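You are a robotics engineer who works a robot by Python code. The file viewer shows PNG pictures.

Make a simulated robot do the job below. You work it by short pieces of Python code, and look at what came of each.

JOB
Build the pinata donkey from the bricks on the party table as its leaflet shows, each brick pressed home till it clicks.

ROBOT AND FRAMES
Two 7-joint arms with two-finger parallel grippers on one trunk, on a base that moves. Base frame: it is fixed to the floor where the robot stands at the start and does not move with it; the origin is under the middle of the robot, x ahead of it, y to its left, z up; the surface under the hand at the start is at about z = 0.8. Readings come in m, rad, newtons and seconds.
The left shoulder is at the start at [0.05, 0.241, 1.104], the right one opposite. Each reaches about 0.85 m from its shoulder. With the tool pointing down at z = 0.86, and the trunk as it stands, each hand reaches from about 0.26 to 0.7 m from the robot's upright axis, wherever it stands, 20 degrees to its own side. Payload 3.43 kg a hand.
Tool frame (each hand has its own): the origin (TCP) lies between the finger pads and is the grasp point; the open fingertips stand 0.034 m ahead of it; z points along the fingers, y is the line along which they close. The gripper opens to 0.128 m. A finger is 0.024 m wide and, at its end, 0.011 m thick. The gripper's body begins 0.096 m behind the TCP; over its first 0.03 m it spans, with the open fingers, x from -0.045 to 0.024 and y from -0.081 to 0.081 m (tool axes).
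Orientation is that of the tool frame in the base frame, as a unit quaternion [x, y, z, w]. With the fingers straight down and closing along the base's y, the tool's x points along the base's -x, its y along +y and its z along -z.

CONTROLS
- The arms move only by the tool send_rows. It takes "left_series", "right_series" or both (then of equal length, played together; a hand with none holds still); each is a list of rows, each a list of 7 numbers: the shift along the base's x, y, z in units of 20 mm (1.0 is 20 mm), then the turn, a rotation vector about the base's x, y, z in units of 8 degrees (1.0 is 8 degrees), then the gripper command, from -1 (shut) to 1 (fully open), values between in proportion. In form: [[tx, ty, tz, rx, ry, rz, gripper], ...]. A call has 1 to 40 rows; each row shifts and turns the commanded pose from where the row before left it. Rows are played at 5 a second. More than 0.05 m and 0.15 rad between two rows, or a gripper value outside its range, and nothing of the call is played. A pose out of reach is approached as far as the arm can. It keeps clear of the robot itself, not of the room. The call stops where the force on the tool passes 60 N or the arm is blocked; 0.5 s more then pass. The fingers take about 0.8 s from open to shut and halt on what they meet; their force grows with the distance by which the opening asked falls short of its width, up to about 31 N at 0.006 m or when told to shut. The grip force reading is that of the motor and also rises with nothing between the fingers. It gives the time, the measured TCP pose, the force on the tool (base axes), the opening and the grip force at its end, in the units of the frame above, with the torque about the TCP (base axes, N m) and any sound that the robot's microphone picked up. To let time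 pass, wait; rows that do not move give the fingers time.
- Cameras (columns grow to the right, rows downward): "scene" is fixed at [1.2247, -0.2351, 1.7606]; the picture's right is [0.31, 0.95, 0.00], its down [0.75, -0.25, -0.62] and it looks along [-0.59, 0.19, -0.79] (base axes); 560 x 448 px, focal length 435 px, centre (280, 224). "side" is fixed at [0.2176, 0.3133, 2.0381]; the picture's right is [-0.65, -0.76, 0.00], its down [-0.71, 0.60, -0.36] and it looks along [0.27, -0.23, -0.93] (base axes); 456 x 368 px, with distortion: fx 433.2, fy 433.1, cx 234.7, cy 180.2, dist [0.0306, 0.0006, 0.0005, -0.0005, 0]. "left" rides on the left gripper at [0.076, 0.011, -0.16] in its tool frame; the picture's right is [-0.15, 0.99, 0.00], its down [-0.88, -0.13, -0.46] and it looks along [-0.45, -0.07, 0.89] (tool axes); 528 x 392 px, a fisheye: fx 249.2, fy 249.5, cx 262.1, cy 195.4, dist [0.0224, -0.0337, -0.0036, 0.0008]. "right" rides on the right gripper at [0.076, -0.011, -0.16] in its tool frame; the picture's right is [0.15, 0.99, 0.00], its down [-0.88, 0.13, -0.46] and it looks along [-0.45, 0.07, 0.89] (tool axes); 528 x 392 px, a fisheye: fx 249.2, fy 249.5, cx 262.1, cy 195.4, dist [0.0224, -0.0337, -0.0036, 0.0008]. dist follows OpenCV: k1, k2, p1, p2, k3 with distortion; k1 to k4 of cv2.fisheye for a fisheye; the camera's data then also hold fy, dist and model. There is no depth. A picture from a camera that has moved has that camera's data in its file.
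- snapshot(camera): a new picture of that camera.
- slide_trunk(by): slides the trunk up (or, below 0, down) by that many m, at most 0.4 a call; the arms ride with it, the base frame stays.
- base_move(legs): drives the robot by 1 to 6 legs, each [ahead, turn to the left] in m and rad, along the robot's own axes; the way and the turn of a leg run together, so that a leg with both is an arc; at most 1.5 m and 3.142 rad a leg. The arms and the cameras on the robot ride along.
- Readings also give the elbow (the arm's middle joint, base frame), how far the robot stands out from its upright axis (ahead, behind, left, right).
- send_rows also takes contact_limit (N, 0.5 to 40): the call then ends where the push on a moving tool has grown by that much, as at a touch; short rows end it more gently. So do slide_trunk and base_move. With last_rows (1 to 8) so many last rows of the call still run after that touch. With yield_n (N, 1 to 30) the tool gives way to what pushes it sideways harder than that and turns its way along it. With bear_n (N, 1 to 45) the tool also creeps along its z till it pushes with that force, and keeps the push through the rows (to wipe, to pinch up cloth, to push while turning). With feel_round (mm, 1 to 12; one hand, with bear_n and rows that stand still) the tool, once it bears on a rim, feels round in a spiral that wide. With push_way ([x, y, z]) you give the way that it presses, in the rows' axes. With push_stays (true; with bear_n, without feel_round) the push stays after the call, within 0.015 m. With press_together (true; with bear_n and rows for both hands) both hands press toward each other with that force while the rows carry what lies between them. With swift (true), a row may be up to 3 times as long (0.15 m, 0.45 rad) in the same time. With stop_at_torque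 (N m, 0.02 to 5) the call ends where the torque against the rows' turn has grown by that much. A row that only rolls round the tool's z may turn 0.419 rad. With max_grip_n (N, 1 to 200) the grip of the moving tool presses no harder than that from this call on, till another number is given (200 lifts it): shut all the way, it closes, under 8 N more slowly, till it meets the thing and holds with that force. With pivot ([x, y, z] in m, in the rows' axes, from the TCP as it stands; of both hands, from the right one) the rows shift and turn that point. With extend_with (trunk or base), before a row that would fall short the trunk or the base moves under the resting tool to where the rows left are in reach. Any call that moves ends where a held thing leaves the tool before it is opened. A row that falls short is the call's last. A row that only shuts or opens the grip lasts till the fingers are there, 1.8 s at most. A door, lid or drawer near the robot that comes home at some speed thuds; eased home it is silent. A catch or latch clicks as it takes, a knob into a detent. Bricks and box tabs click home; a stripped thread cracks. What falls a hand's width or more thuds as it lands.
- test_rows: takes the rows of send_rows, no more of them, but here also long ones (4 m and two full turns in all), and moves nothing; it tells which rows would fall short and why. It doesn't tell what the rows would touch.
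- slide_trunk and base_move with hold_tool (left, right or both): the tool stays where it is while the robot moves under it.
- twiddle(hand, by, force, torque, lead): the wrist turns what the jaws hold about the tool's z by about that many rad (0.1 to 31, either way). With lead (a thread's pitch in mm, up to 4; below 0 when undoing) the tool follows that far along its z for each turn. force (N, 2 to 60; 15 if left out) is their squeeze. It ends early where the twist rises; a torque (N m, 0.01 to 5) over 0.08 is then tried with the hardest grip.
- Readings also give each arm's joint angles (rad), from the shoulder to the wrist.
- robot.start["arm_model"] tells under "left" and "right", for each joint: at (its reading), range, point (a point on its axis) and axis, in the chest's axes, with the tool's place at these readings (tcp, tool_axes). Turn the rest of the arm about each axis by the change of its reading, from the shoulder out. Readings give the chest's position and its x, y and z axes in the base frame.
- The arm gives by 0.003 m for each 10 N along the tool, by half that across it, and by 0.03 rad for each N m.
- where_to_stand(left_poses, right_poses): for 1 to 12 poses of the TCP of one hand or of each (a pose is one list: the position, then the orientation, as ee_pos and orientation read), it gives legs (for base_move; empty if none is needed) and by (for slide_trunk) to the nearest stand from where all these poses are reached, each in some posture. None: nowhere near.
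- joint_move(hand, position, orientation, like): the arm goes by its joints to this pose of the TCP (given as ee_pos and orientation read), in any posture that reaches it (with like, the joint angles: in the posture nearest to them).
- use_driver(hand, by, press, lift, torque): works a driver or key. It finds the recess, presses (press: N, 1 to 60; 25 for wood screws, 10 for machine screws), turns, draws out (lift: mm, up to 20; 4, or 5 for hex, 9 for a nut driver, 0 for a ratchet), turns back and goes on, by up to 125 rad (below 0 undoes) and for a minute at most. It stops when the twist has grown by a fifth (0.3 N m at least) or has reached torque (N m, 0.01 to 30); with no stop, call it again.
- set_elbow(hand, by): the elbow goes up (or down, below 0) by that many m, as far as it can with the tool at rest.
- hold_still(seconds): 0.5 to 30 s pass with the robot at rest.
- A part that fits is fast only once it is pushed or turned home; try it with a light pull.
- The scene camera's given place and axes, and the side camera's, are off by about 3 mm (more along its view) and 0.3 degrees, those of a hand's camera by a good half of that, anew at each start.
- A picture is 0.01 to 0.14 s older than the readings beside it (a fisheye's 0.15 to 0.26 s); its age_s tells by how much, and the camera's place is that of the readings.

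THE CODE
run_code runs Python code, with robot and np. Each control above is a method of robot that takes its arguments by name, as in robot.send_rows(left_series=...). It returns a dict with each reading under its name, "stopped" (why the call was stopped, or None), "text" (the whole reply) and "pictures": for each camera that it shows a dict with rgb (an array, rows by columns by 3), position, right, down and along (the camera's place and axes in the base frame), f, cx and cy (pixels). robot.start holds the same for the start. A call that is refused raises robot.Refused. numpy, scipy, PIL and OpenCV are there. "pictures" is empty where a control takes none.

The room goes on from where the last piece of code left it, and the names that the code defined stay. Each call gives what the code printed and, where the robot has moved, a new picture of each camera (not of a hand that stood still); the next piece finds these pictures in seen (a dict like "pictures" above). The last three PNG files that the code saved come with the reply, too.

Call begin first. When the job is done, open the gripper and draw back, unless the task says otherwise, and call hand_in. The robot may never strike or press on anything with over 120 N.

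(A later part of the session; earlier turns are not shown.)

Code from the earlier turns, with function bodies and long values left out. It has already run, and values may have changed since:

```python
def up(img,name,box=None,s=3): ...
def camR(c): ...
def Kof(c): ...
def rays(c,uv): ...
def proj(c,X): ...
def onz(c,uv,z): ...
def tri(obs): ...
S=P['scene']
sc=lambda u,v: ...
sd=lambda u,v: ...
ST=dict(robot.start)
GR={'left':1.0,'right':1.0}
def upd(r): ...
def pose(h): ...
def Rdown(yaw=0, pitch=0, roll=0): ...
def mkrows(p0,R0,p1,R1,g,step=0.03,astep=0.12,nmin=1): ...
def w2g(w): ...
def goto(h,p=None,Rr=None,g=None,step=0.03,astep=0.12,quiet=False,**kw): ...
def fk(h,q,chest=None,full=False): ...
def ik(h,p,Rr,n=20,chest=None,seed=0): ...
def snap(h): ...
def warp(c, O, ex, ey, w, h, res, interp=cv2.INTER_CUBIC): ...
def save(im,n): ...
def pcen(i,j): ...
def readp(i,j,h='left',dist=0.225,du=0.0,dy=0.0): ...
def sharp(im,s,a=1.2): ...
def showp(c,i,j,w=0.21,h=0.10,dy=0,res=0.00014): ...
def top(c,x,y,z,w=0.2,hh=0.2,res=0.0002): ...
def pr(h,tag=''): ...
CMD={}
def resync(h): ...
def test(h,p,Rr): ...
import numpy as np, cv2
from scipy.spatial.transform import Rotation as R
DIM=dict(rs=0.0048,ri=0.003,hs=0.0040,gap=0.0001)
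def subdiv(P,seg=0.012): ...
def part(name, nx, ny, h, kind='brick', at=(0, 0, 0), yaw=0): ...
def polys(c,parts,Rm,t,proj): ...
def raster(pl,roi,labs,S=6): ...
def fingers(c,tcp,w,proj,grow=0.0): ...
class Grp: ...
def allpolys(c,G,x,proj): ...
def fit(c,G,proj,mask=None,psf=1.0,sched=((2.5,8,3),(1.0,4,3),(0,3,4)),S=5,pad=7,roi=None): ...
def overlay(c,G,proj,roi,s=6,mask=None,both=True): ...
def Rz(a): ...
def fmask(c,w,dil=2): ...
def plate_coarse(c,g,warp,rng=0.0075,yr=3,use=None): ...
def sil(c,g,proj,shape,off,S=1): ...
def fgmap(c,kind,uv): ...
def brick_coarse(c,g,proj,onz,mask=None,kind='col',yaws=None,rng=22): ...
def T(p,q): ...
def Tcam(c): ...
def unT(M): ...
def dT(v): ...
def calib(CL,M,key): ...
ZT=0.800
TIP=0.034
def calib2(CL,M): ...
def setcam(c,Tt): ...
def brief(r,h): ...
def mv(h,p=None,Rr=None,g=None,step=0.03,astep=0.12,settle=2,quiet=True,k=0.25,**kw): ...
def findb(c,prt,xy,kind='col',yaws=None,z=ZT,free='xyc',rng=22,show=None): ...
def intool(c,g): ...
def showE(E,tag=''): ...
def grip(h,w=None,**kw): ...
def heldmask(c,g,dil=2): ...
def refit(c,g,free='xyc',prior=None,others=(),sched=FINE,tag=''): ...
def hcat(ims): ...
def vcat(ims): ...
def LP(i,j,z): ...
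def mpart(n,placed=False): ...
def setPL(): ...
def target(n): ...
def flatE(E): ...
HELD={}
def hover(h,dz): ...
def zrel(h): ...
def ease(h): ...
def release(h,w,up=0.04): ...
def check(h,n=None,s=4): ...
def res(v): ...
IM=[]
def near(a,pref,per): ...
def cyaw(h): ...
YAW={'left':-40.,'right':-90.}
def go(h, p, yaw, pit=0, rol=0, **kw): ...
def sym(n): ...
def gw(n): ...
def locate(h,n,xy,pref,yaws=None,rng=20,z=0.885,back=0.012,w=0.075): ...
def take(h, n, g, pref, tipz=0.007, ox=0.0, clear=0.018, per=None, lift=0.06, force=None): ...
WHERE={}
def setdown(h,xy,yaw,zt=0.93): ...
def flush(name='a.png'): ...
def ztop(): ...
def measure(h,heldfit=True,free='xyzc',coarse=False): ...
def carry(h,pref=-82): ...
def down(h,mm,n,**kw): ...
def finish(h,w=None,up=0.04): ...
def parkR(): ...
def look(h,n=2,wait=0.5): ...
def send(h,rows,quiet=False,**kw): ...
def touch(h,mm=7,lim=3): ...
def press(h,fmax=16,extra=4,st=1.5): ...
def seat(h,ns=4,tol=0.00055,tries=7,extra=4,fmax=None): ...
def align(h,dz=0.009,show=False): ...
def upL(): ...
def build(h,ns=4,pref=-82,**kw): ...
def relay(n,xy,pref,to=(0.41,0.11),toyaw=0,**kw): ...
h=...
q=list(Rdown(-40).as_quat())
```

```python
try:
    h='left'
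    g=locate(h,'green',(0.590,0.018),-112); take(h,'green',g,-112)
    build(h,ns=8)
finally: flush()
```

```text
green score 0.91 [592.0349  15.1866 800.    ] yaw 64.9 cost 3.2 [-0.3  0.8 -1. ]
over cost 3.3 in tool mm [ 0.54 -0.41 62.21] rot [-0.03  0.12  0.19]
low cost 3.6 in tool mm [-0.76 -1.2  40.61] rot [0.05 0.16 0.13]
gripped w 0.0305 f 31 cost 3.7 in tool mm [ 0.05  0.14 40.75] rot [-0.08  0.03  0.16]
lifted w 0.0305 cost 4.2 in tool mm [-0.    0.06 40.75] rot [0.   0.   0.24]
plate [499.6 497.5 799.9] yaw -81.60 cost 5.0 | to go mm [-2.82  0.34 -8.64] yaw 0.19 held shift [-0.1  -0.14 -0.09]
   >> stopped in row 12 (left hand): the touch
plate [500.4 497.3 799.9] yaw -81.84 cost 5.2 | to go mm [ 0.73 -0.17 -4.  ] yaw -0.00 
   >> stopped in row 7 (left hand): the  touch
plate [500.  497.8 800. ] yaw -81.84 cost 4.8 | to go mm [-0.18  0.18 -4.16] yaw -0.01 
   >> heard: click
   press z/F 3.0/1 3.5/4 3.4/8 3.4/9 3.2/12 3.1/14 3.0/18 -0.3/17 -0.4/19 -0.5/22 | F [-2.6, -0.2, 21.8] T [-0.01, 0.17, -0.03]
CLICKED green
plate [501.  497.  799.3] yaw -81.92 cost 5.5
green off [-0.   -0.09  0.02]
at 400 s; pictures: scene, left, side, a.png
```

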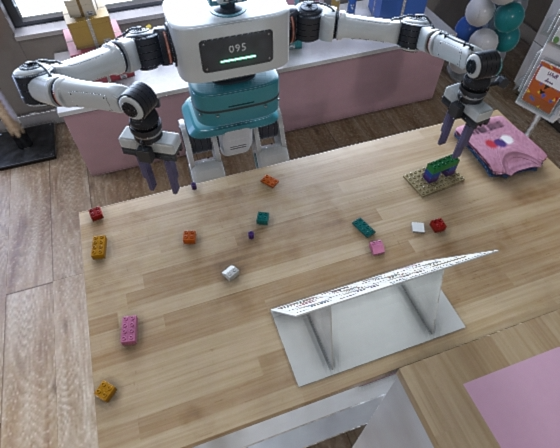

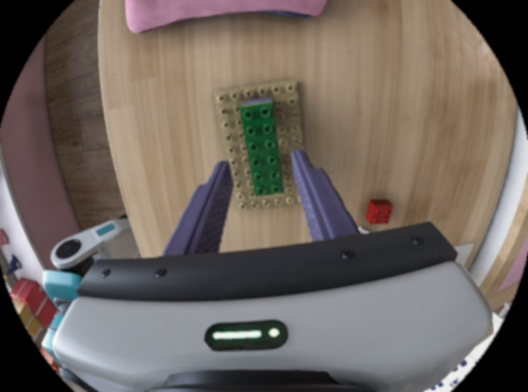

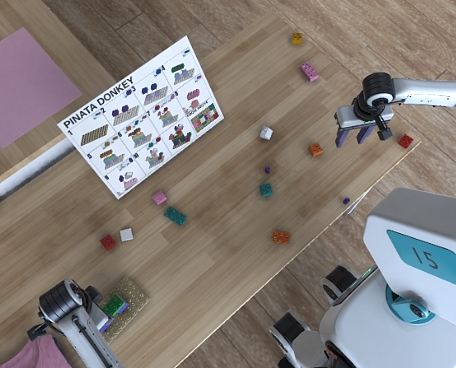

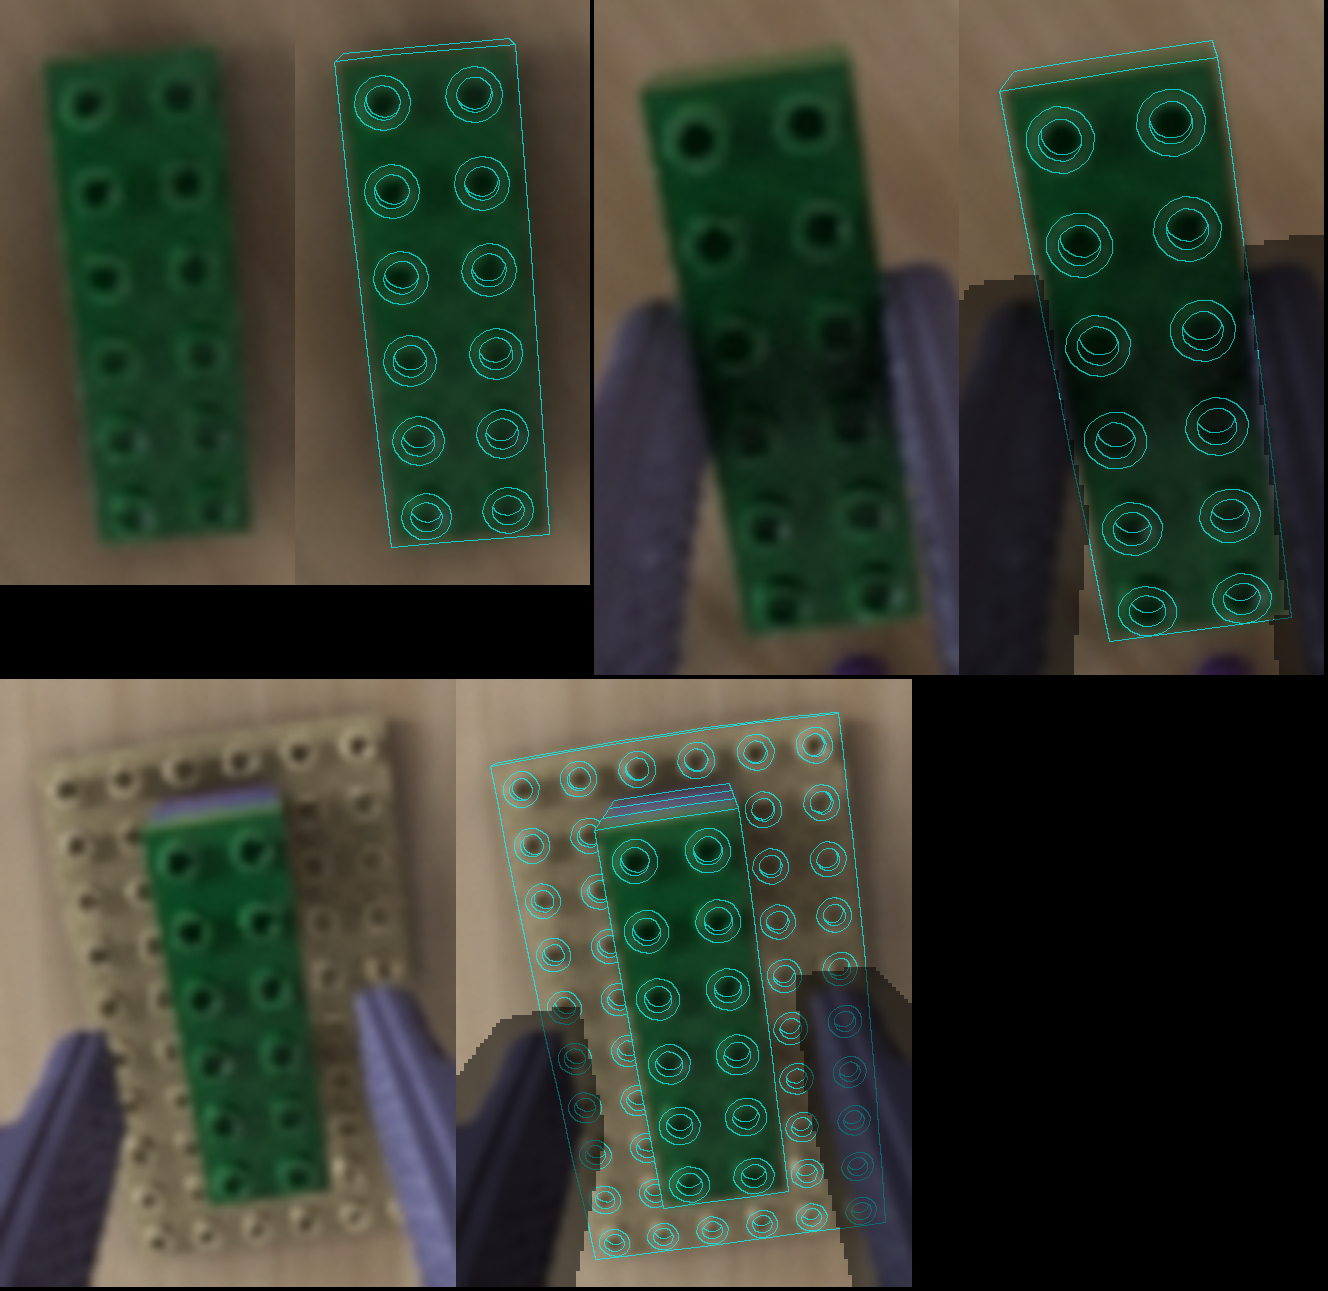

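```python
try:
    relay('yel24',(0.452,-0.487),-15,to=(0.42,0.11))
    IM[:]=IM[:1]
    h='right'; V=[]
    for p in ([0.34,-0.12,0.95],[0.46,-0.12,0.92]):
        go(h,p,-90,g=1); V.append(look(h))
    parkR()
    save(hcat([cv2.resize(v['rgb'][:300,:260],None,fx=3,fy=3,interpolation=cv2.INTER_CUBIC) for v in V]),'b.png')
finally: flush()
```

```text
yel24 score 0.97 [ 452.9905 -485.2674  800.    ] yaw 170.6 cost 6.5 [ 0.8 -0.2 -0.3]
over cost 6.4 in tool mm [-0.27  0.59 62.22] rot [ 0.03  0.34 -0.38]
low cost 6.9 in tool mm [ 0.88 -0.19 40.36] rot [-0.01  0.04  0.18]
gripped w 0.0304 f 31 cost 7.4 in tool mm [ 0.91  0.33 40.51] rot [-0.02  0.05  0.22]
lifted w 0.0304 cost 7.5 in tool mm [ 0.91  0.33 40.51] rot [ 0.  -0.   0.2]
   >> stopped in row 9 (right hand): the touch
at 438 s; pictures: scene, right, side, b.png, a.png
```

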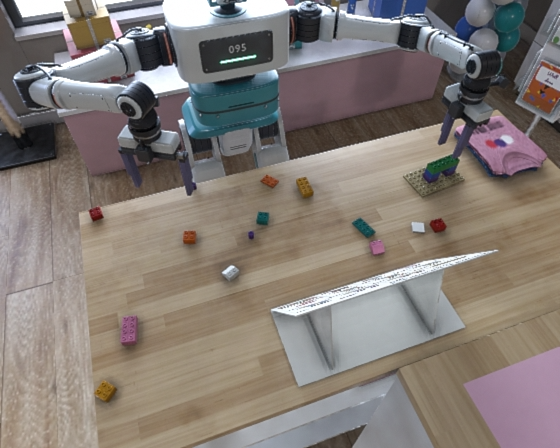

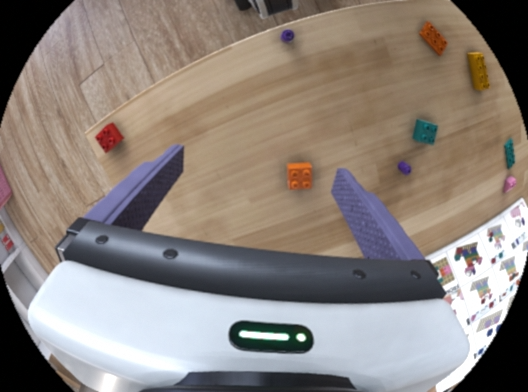

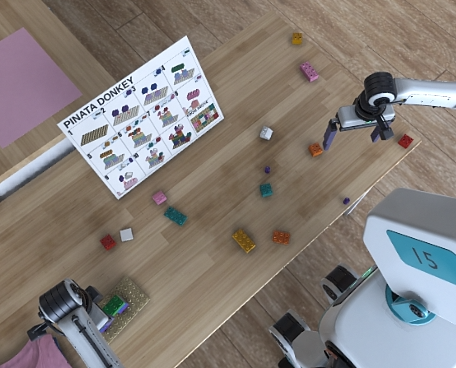

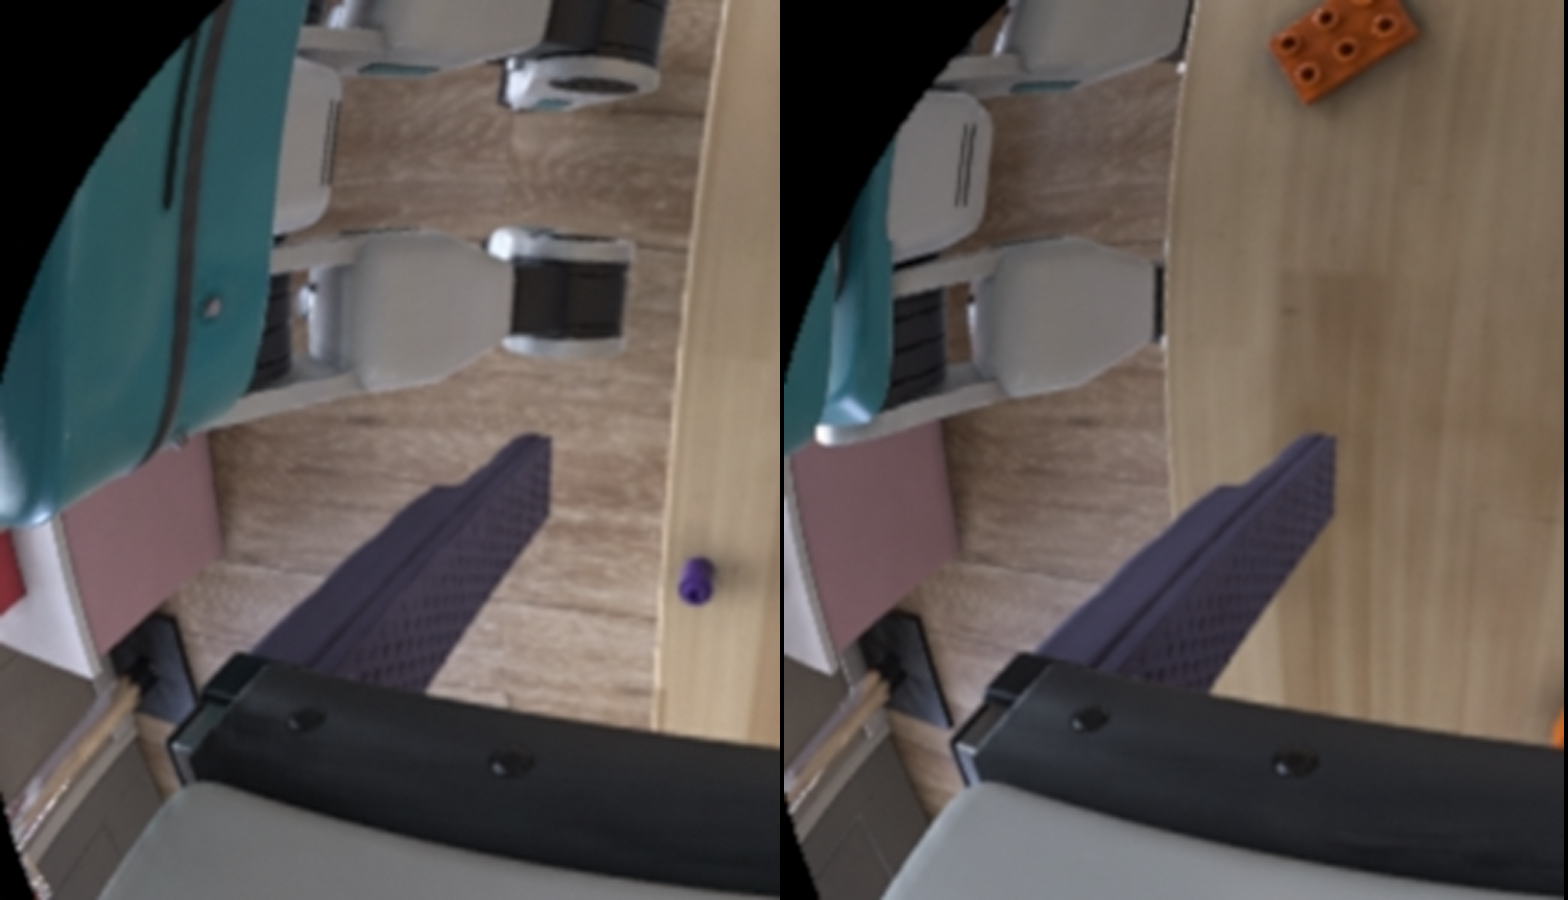

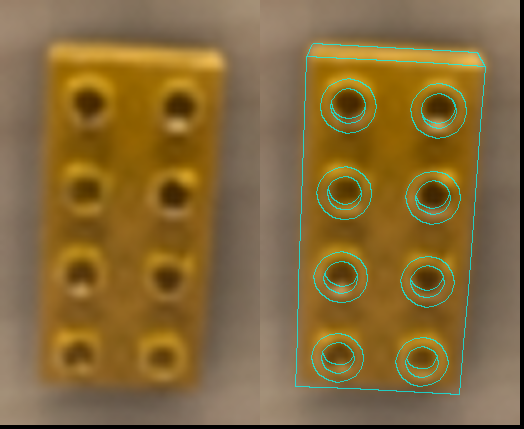

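```python
print('body front at table height <=',onz(V[0],[(270/3,270/3),(290/3,60/3),(250/3,390/3),(190/3,440/3),(50/3,520/3)],0.8))
print('table edge',onz(V[0],[(722/3,20/3),(655/3,700/3)],0.8))
print('teal corner',tri([(V[0],(205/3,430/3)),(V[1],((822-784)/3,432/3))]))
print('wheel',onz(V[0],[(632/3,300/3),(660/3,70/3)],0.06))
print('scene teal',onz(S,[(186,132),(278,115),(190,100),(277,85)],0.8))
try:
    h='left'; go(h,[0.47,0.25,0.95],-40)
    g=locate(h,'yel24',(0.42,0.11),0); take(h,'yel24',g,0)
    IM.clear()
    build(h,ns=8)
finally: flush()
```

```text
body front at table height <= [[ 0.0881 -0.0749  0.8   ]
 [ 0.0877  0.031   0.8   ]
 [ 0.0725 -0.1354  0.8   ]
 [ 0.0217 -0.1645  0.8   ]
 [-0.1586 -0.2292  0.8   ]]
table edge [[ 0.2927  0.0375  0.8   ]
 [ 0.2965 -0.2797  0.8   ]]
teal corner (array([ 0.0702, -0.1424,  0.8355]), [array([ 0.1, -2.1]), array([-0.1,  1.9])])
wheel [[ 0.1282 -0.1706  0.06  ]
 [ 0.1262  0.1595  0.06  ]]
scene teal [[ 0.0394 -0.1794  0.8   ]
 [ 0.0499  0.1424  0.8   ]
 [-0.1304 -0.1332  0.8   ]
 [-0.1198  0.1935  0.8   ]]
yel24 score 0.96 [420.7869 108.2656 800.    ] yaw 0.4 cost 4.1 [1.1 0.2 0.4]
over cost 4.8 in tool mm [-0.32  1.39 61.88] rot [ 0.19 -0.19 -0.01]
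low cost 4.9 in tool mm [ 0.61  0.54 41.85] rot [ 0.11 -0.07 -0.01]
gripped w 0.0305 f 32 cost 5.9 in tool mm [-0.26  0.1  41.35] rot [-0.38  0.07 -0.03]
lifted w 0.0305 cost 6.2 in tool mm [-0.26  0.26 41.35] rot [0.   0.   0.13]
plate [500.8 497.3 799.9] yaw -81.69 cost 5.2 | to go mm [-0.45  0.7  -9.61] yaw 0.44 held shift [-0.16  0.15 -0.25]
   >> stopped in row 11 (left hand): the touch
plate [500.2 497.7 800. ] yaw -81.77 cost 5.1 | to go mm [-0.71  0.75 -5.68] yaw -0.20 
   >> stopped in row 7 (left hand): the  touch
plate [500.2 498.  799.9] yaw -81.72 cost 5.2 | to go mm [-0.    0.5  -4.46] yaw -0.08 
   >> heard: click
   press z/F 4.4/4 4.3/5 4.1/9 4.1/11 4.0/13 4.0/16 3.9/18 0.9/16 0.9/21 | F [-1.3, 0.8, 21.2] T [0.15, 0.13, -0.04]
CLICKED yel24
plate [500.4 498.1 799.8] yaw -81.68 cost 6.3
yel24 off [ 0.06 -0.18 -0.  ]
at 480 s; pictures: scene, left, side, a.png
```

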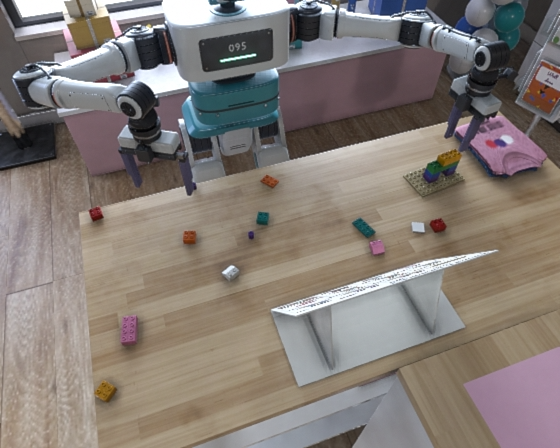

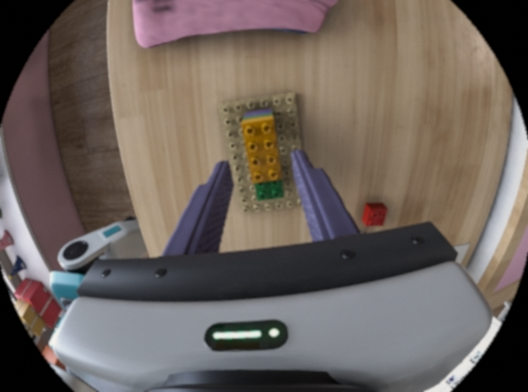

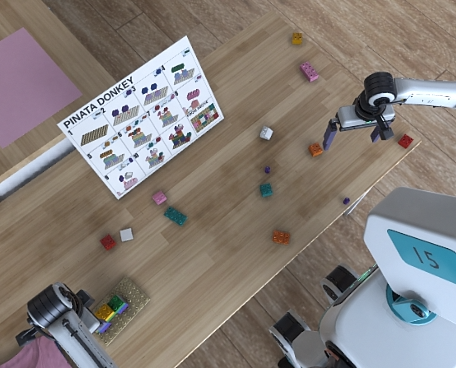

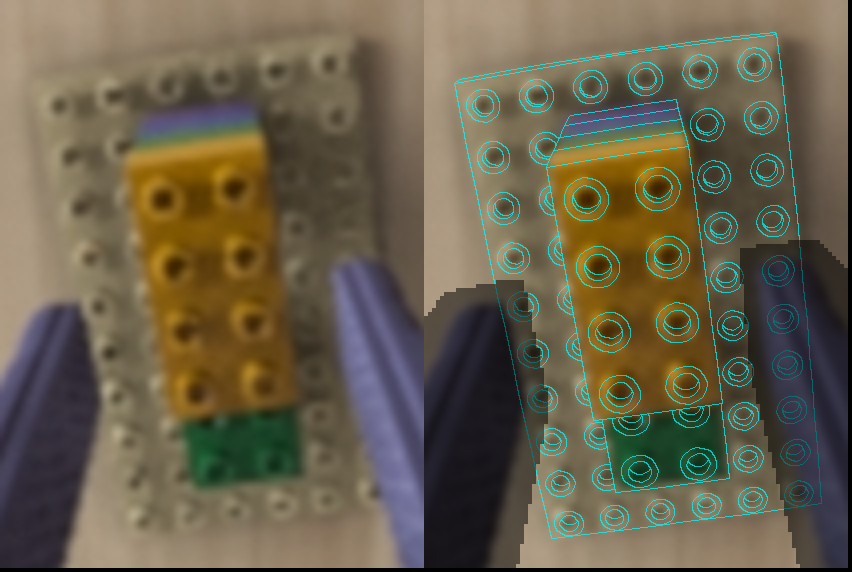

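```python
def drive(legs):
    y0=ST['robot x, y, heading'][2]
    r=upd(robot.base_move(legs=legs)); dy=np.degrees(ST['robot x, y, heading'][2]-y0)
    print('base',r['robot x, y, heading'],r['stopped'],r['stands out'])
    upd(robot.hold_still(seconds=0.5))
    for h in('left','right'): resync(h); YAW[h]+=dy; brief(ST,h)
    return r
go('left',[0.42,0.2,1.03],-40)
go('right',[0.38,-0.33,0.98],-50,g=w2g(0.075))
drive([[0.08,0.0],[0.0,0.61]])
for p,Rr in [([0.716,-0.437,0.93],Rdown(-20)),([0.716,-0.437,0.84],Rdown(-20)),([0.82,-0.485,0.92],Rdown(-45,25)),([0.83,-0.49,0.84],Rdown(-45,25))]: test('right',p,Rr)
```

```text
base [0.0387, 0.0008, 0.003] stopped in leg 1: the robot was blocked (the scanner: something stands in the base's way); the commanded pose is now the measured one [0.48, 0.28, 0.511, 0.59]
left t 488.3 p [0.4627 0.201  1.0295] rpy [  0.1  -0.2 -40.2] F [0.9, -0.5, 0.6] T [0.0, 0.0, -0.03] w 0.0504 gf 0.1 
right t 488.3 p [ 0.4217 -0.3274  0.982 ] rpy [  0.3   0.4 -50.1] F [0.2, 0.0, -0.2] T [-0.02, -0.02, -0.03] w 0.0753 gf 0.0 
right hand would fall short: row 7, 8 (row 7: joint 7 at its end (1 is at the shoulder); short by 0.008 m and 0.017 rad; no clear posture reaches the last pose from here; it does with the base 0.1 m ahead and 0.0 to the left; it does with the tool turned by [-0.175, -0.489, 0.0] rad about the base axes; with extend_with the robot looks for a place from which the rows are in reach)
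right hand would fall short: row 8, 9 (row 8: joint 7 at its end (1 is at the shoulder); short by 0.007 m and 0.017 rad; no clear posture reaches the last pose from here; it does with the base 0.1 m ahead and 0.0 to the left; it does with the tool turned by [-0.175, -0.489, 0.0] rad about the base axes; with extend_with the robot looks for a place from which the rows are in reach)
right hand would fall short: row 9, 10, 11 (row 9: the arm is stretched; short by 0.009 m and 0.0 rad; no clear posture reaches the last pose from here; it does with the base 0.2 m ahead and 0.0 to the left; with extend_with the robot looks for a place from which the rows are in reach)
right hand would fall short: row 10, 11, 12 (row 10: the arm is stretched; short by 0.026 m and 0.017 rad; no clear posture reaches the last pose from here; it does with the base 0.2 m ahead and 0.0 to the left; with extend_with the robot looks for a place from which the rows are in reach)
at 488 s; pictures: scene, right, left, side
```

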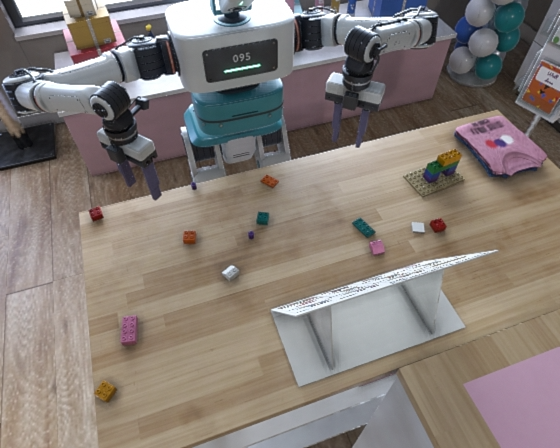

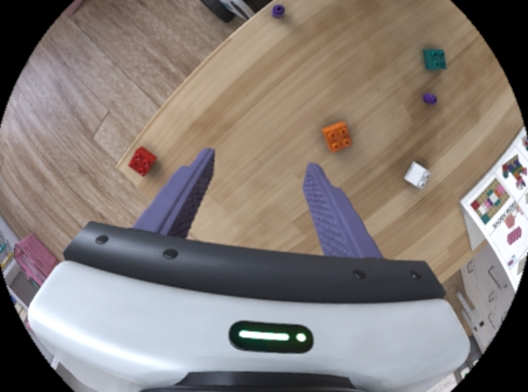

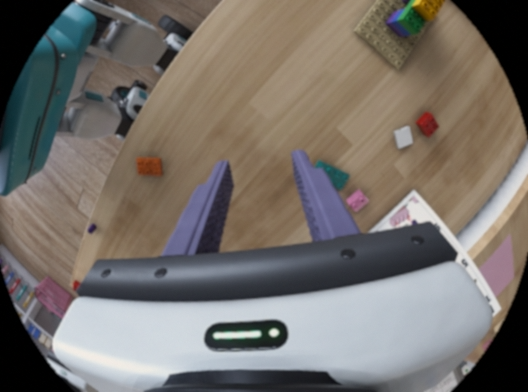

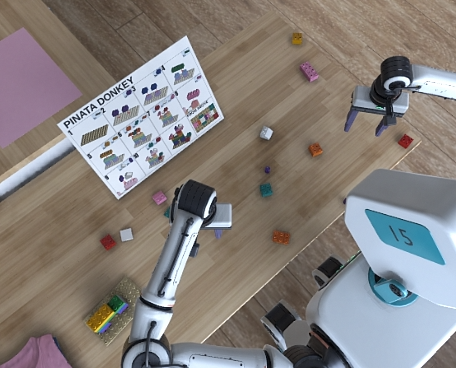

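```python
drive([[-0.035,0.0],[0.0,0.61]])
print(ST['right_joint angles'])
for p,Rr in [([0.716,-0.437,0.90],Rdown(-20)),([0.716,-0.437,0.84],Rdown(-20)),([0.80,-0.47,0.90],Rdown(-45,35)),([0.825,-0.485,0.838],Rdown(-45,35)),([0.825,-0.485,0.838],Rdown(-45,42))]: test('right',p,Rr)
```

```text
base [0.0085, 0.0017, 0.599] None [0.48, 0.28, 0.511, 0.59]
left t 491.6 p [0.2417 0.403  1.0306] rpy [-0.1 -0.  -5.8] F [-0.1, -0.2, 1.4] T [-0.01, 0.01, 0.0] w 0.0504 gf 0.1 
right t 491.6 p [ 0.5066 -0.0568  0.9811] rpy [  0.4   0.5 -15.7] F [-0.4, -0.3, 0.4] T [0.01, -0.02, 0.01] w 0.0753 gf 0.0 
[1.854, 1.232, -1.511, 2.014, -1.333, 1.817, -1.452]
every row is in reach
every row is in reach
every row is in reach
every row is in reach
every row is in reach
at 492 s; pictures: scene, right, left, side
```

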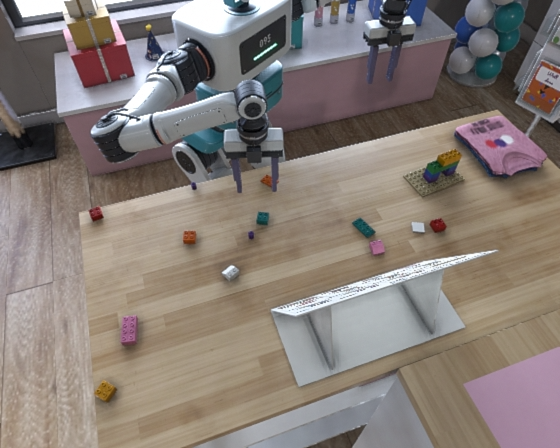

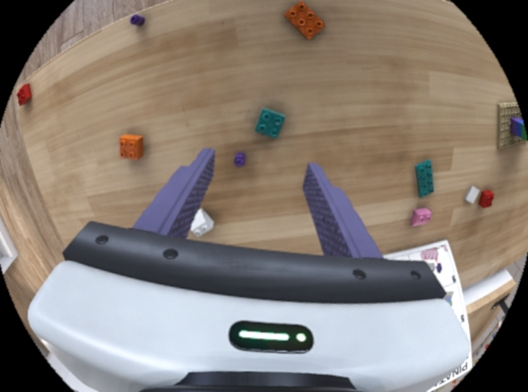

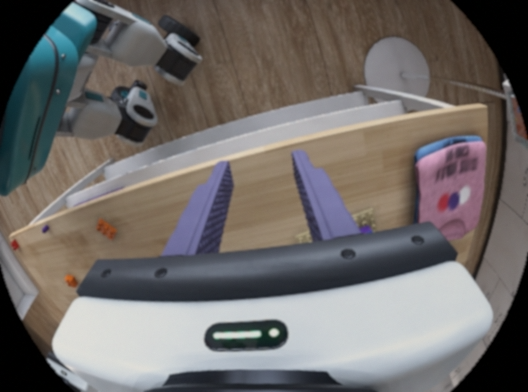

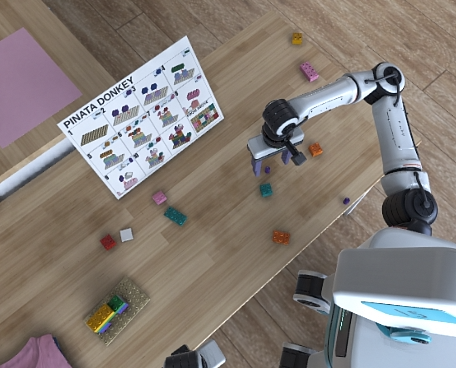

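```python
try:
    h='right'
    go(h,[0.6,-0.3,0.95],-20)
    g=locate(h,'pink24',(0.716,-0.437),-20); take(h,'pink24',g,-20)
    go(h,[0.6,-0.25,0.93],-10)
    setdown(h,(0.44,0.12),0)
    go(h,[0.5,0.0,0.95],-10); go(h,[0.66,-0.36,0.94],-40,15,g=w2g(0.07))
    go(h,[0.805,-0.465,0.885],-45,35)
    c=look(h); g=findb(c,mpart('yel22'),(0.84,-0.5),yaws=np.arange(0,90,3)); IM.append(g.img)
finally: flush()
```

```text
>> stops so far: 1
   >> stops so far: 1
   >> stops so far: 1
pink24 score 0.87 [ 717.7816 -434.4746  800.    ] yaw 169.7 cost 6.3 [ 0.2 -0.1  1.5]
   >> right hand out of reach, approached as far as the arm can: row 1 (row 1: joint 7 at its end (1 is at the shoulder); short by 0.003 m and 0.087 rad)
   >> stops so far: 1
   meas-cmd mm [ 7.6 -5.3 -0.6] deg [-0.12 -0.1  -9.95]
Traceback (most recent call last):
  File "code38", line 5, in <module>
    g=locate(h,'pink24',(0.716,-0.437),-20); take(h,'pink24',g,-20)
                                             ~~~~^^^^^^^^^^^^^^^^^^
  File "code25", line 39, in take
    go(h,gp(0.05),yaw,g=w2g(gw(n)+clear))
    ~~^^^^^^^^^^^^^^^^^^^^^^^^^^^^^^^^^^^
  File "code25", line 10, in go
    for k in range(1,n+1): r=mv(h,p0+(p-p0)*k/n,Rdown(y0+(yaw-y0)*k/n,pit,rol),**kw)
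                             ~~^^^^^^^^^^^^^^^^^^^^^^^^^^^^^^^^^^^^^^^^^^^^^^^^^^^^^
  File "code19", line 59, in mv
    if big and 'contact_limit' not in kw and np.linalg.norm(e)>0.008: raise RuntimeError('short')
                                                                      ^^^^^^^^^^^^^^^^^^^^^^^^^^^
RuntimeError: short
at 499 s; pictures: scene, right, side, a.png
```

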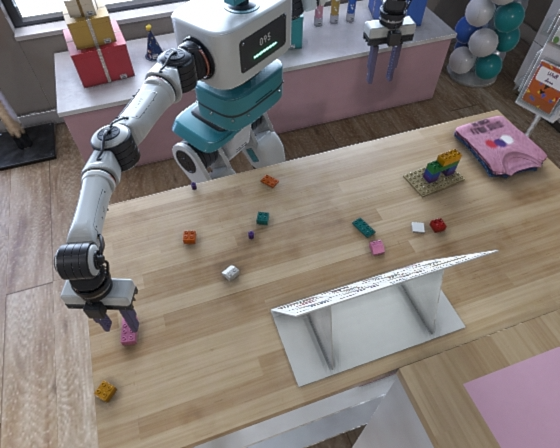

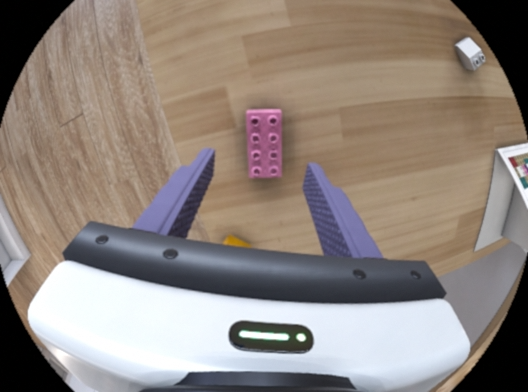

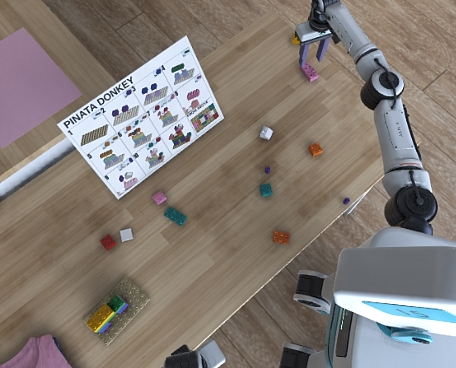

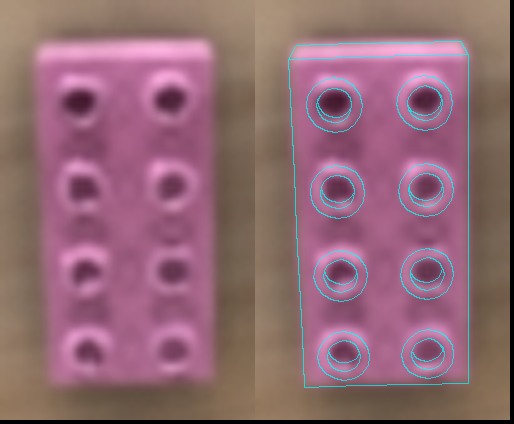

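```python
_send_src='''
def send(h,rows,quiet=False,**kw):
    r=None
    for i in range(0,len(rows),40):
        rr=[[float(x) for x in row] for row in rows[i:i+40]]
        r=upd(robot.send_rows(**{h+'_series':rr},**kw))
        p0,q0=CMD[h]; p,q=p0,q0
        for row in rr:
            p=p+np.array(row[:3])*0.02; q=R.from_rotvec(np.array(row[3:6])*np.radians(8))*q
        CMD[h]=(p,q); GR[h]=rr[-1][6]
        touch=bool(r['stopped']) and 'changed by as much as was asked' in r['stopped']
        for ln in r['text'].split('\\n'):
            if 'as was asked' not in ln and not any(ln.startswith(s) for s in('clock','left_','right_','trunk travel','robot x','stands out','chest','left joints allow','right joints allow','stops so far')): print('   >>',ln[:300])
        if r['stopped'] or 'bear_n' in kw:
            d=p-p0; n=np.linalg.norm(d); pm,qm=pose(h)
            if 'bear_n' not in kw and n>1e-5 and (q*q0.inv()).magnitude()<0.01 and "row's line" in r['stopped']: CMD[h]=(p0+d/n*((pm-p0)@d/n),q0)
            else: CMD[h]=(pm,q if (q*qm.inv()).magnitude()<0.02 else qm)
            if r['stopped']: break
    if not quiet or (r['stopped'] and not touch): brief(r,h)
    return r
'''
exec(_send_src)
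try:
    h='right'; YAW[h]=-20
    send(h,[[0,0,0.5,0,0,-1,GR[h]]]*2+[[0]*6+[GR[h]]]*2); print(pose(h)[0]-CMD[h][0],cyaw(h)); resync(h)
    go(h,[0.715,-0.435,0.91],-190); print(ST['right_joint angles'])
    take(h,'pink24',g,-190)
    go(h,[0.6,-0.25,0.93],-190)
    print(test(h,[0.44,0.12,0.93],Rdown(-180)))
finally: flush()
```

```text
right t 499.7 p [ 0.7256 -0.4391  0.9042] rpy [ -0.2  -0.1 -36.4] F [0.8, 0.0, -0.3] T [0.02, 0.05, -0.01] w 0.0499 gf 0.0 
[0.0002 0.0007 0.0008] -36.281478722611155
[1.566, 1.347, -1.339, 0.599, -1.763, 1.703, 0.007]
over cost 6.1 in tool mm [-2.91 -0.82 62.  ] rot [-0.23 -0.03 -0.15]
low cost 6.4 in tool mm [-0.9  -0.21 40.7 ] rot [-0.2  -0.07 -0.1 ]
gripped w 0.0304 f 31 cost 6.7 in tool mm [-0.3   0.32 40.96] rot [ 0.26 -0.19 -0.7 ]
lifted w 0.0304 cost 7.1 in tool mm [-0.21  0.25 40.96] rot [ 0.    0.   -0.68]
every row is in reach
True
at 517 s; pictures: scene, right, side, a.png
```

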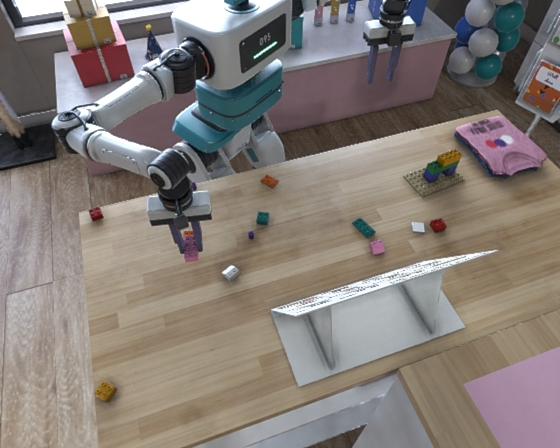

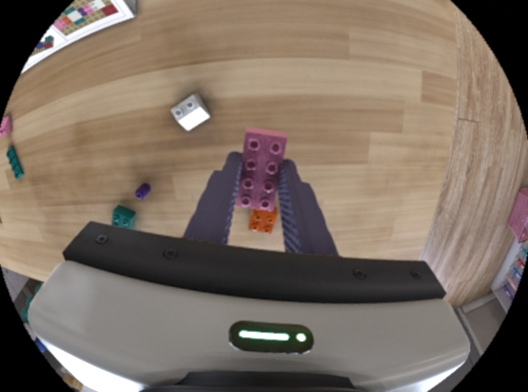

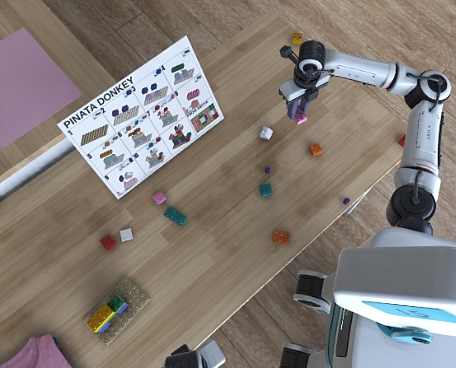

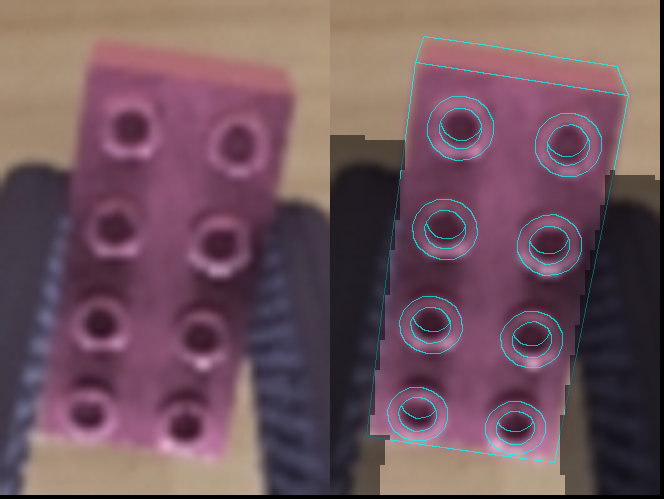

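```python
try:
    setdown(h,(0.46,0.13),-180)
    go(h,[0.5,0.0,0.95],-170); go(h,[0.6,-0.25,0.95],-60); go(h,[0.68,-0.38,0.94],-50,15,g=w2g(0.07))
    if test(h,[0.805,-0.465,0.885],Rdown(-48,35)):
        go(h,[0.805,-0.465,0.885],-48,35)
        c=look(h); g=findb(c,mpart('yel22'),(0.84,-0.5),yaws=np.arange(0,90,3)); IM.append(g.img); print(ST['right_joint angles'])
finally: flush()
```

```text
every row is in reach
yel22 score 0.94 [ 842.9946 -498.2209  800.    ] yaw 44.6 cost 7.0 [ 0.6 -1.6 -0.3]
[1.183, 1.398, -1.162, 0.937, -2.164, 1.218, -2.084]
at 538 s; pictures: scene, right, side, a.png
```

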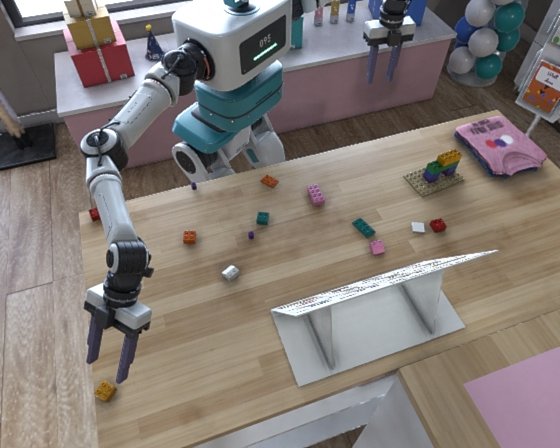

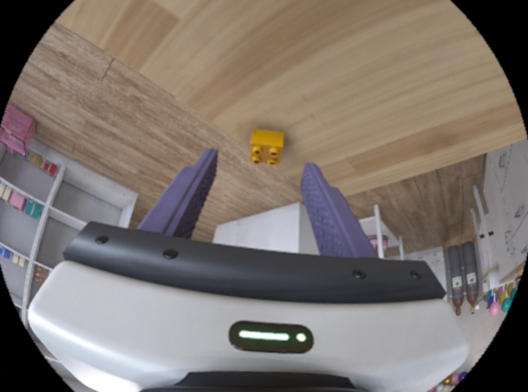

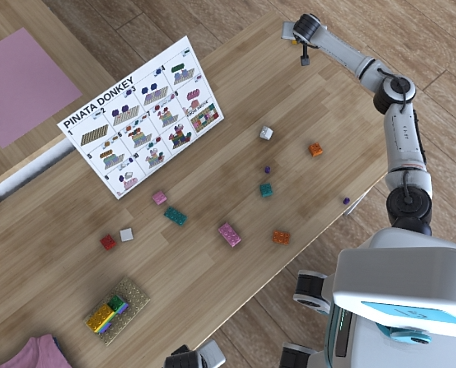

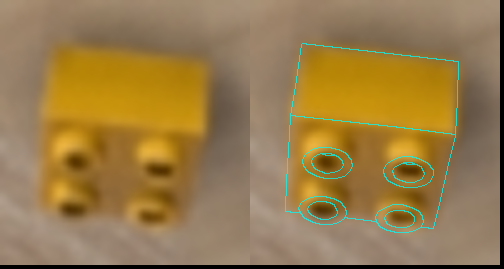

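```python
def takeT(h,n,g,yaw,pit,low=0.0035,fwd=0.005,clear=0.02,lift=0.06):
    yaw=near(g.yaw(),yaw,90); g.R=Rz(yaw); tz=low+0.012*abs(np.sin(np.radians(pit)))
    def gp(z):
        tip=np.r_[(g.t+Rz(yaw).apply([fwd*np.sign(pit),0,0]))[:2],ZT+tz+z]; return tip-Rdown(yaw,pit).apply([0,0,TIP])
    go(h,gp(0.045),yaw,pit,g=w2g(gw(n)+clear)); go(h,gp(0.028),yaw,pit,step=0.012)
    c=look(h); refit(c,g,tag='over'); yaw=near(g.yaw(),yaw,90)
    r=go(h,gp(0),yaw,pit,step=0.005,contact_limit=3)
    if r['stopped']: raise RuntimeError('touch')
    c=look(h); refit(c,g,tag='low'); yaw=near(g.yaw(),yaw,90); go(h,gp(0),yaw,pit)
    grip(h,quiet=True); c=look(h); refit(c,g,tag='gripped w %.4f'%c['w']); E=intool(c,g); E[1,3]=0
    E[:3,:3]=(Rdown(yaw,pit).inv()*Rz(yaw)).as_matrix()
    if abs(c['w']-gw(n))>0.004: IM.append(g.img); raise RuntimeError('bad grip')
    mv(h,CMD[h][0]+[0,0,0.015],step=0.006,settle=0); mv(h,CMD[h][0]+[0,0,lift-0.015],step=0.015)
    c=look(h); g.t,g.R=unT(T(*c['tcp'])@E); refit(c,g,tag='lifted w %.4f'%c['w']); IM.append(g.img)
    HELD[h]=dict(n=n,E=E,pit=pit)
def setdown(h,xy,yaw,zt=0.93):
    H=HELD[h]; n=H['n']; E=H['E']; pit=H.get('pit',0)
    go(h,np.r_[CMD[h][0][:2],zt],YAW[h],pit)
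    off=Rdown(yaw,pit).apply(E[:3,3]); p=np.r_[xy,ZT]-off
    go(h,np.r_[p[:2],zt],yaw,pit); go(h,p+[0,0,0.005],yaw,pit,step=0.015)
    r=send(h,[[0,0,-0.04,0,0,0,GR[h]]]*12,contact_limit=2.5,quiet=True)
    release(h,gw(n)+0.018,up=0.05); HELD.pop(h)
    WHERE[n]=(np.array(xy),R.from_matrix(Rdown(yaw,pit).as_matrix()@E[:3,:3]).as_euler('xyz',degrees=True)[2])
try:
    takeT(h,'yel22',g,-45,35)
    go(h,[0.68,-0.33,0.93],-40,35)
    print(test(h,[0.56,0.04,0.93],Rdown(20,35)),test(h,[0.56,0.04,0.84],Rdown(20,35)))
finally: flush()
```

```text
over cost 6.8 in tool mm [27.26 -0.9  62.39] rot [ 0.06 34.98  0.36]
low cost 7.8 in tool mm [ 9.83  0.92 39.72] rot [-0.33 34.98 -0.37]
gripped w 0.0307 cost 8.1 in tool mm [10.24  0.12 39.31] rot [ 0.25 35.04  0.55]
lifted w 0.0307 cost 8.9 in tool mm [10.21  0.18 39.33] rot [-0.12 35.   -0.2 ]
every row is in reach
every row is in reach
True True
at 550 s; pictures: scene, right, side, a.png
```

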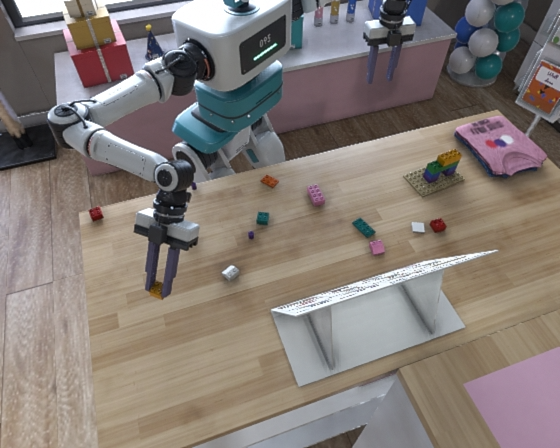

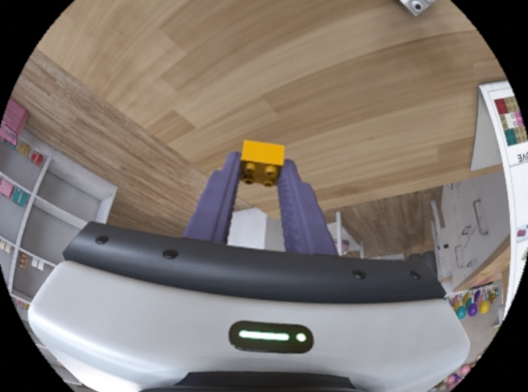

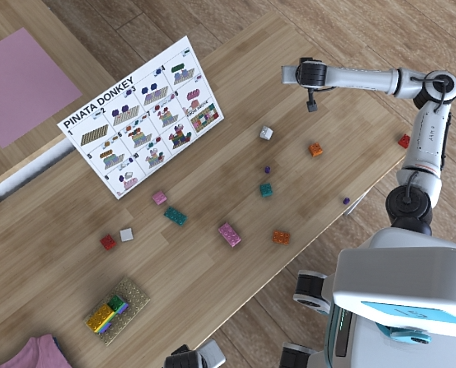

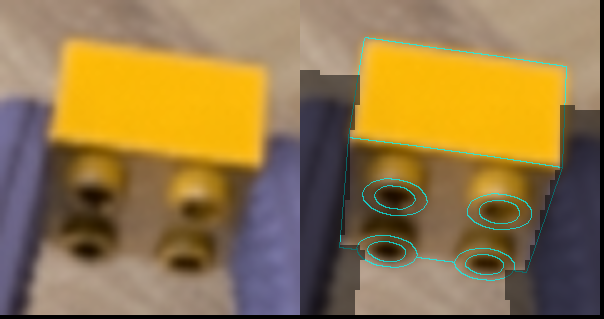

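```python
try:
    setdown(h,(0.56,0.05),20)
    go(h,[0.52,-0.05,0.98],-10)
    drive([[0.0,-0.6]])
    parkR()
    h='left'; go(h,[0.47,0.25,0.97],-40)
    g=locate(h,'yel22',(0.56,0.05),-70); take(h,'yel22',g,-70)
    IM[:]=IM[:1]
    build(h)
finally: flush()
```

```text
base [0.0079, -0.0016, -0.004] None [0.48, 0.28, 0.512, 0.587]
left t 566.5 p [0.4296 0.199  1.0294] rpy [  0.   -0.1 -40.5] F [-0.2, 0.4, 0.0] T [0.01, -0.02, 0.02] w 0.0504 gf 0.0 
right t 566.5 p [ 0.4019 -0.3308  0.9817] rpy [ -0.2  -0.1 -44.5] F [-0.3, -0.1, 0.7] T [-0.01, -0.01, 0.0] w 0.0498 gf 0.1 
yel22 score 0.96 [560.1908  50.2661 800.    ] yaw 19.8 cost 4.6 [ 0.4 -0.7  1.6]
over cost 4.2 in tool mm [-0.63 -0.38 61.67] rot [-0.33  0.03  0.59]
low cost 4.6 in tool mm [ 1.29 -0.66 41.47] rot [ 0.08  0.04 -0.35]
gripped w 0.0305 f 31 cost 5.6 in tool mm [ 0.6  -0.24 40.84] rot [ 0.14 -0.04 -0.16]
lifted w 0.0305 cost 5.8 in tool mm [ 0.73 -0.35 40.84] rot [ 0.    0.   -0.46]
plate [500.7 497.6 799.9] yaw -81.74 cost 5.6 | to go mm [  0.35  -0.19 -29.25] yaw -0.01 
plate [500.  498.5 799.9] yaw -81.73 cost 5.9 | to go mm [-0.41  0.01 -9.97] yaw -0.14 held shift [-0.48  0.54 -0.72]
plate [500.5 498.6 799.8] yaw -81.84 cost 5.6 | to go mm [-0.08  0.26 -2.75] yaw -0.18 
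   >> heard: click
   press z/F 2.9/3 2.8/6 3.1/8 2.8/11 0.2/9 -0.3/10 -0.3/14 | F [0.7, 1.5, 13.8] T [-0.01, 0.04, -0.03]
CLICKED yel22
plate [499.9 497.9 799.6] yaw -81.78 cost 6.0
yel22 off [-0.12  0.15  0.15]
at 609 s; pictures: scene, right, left, side, a.png
```

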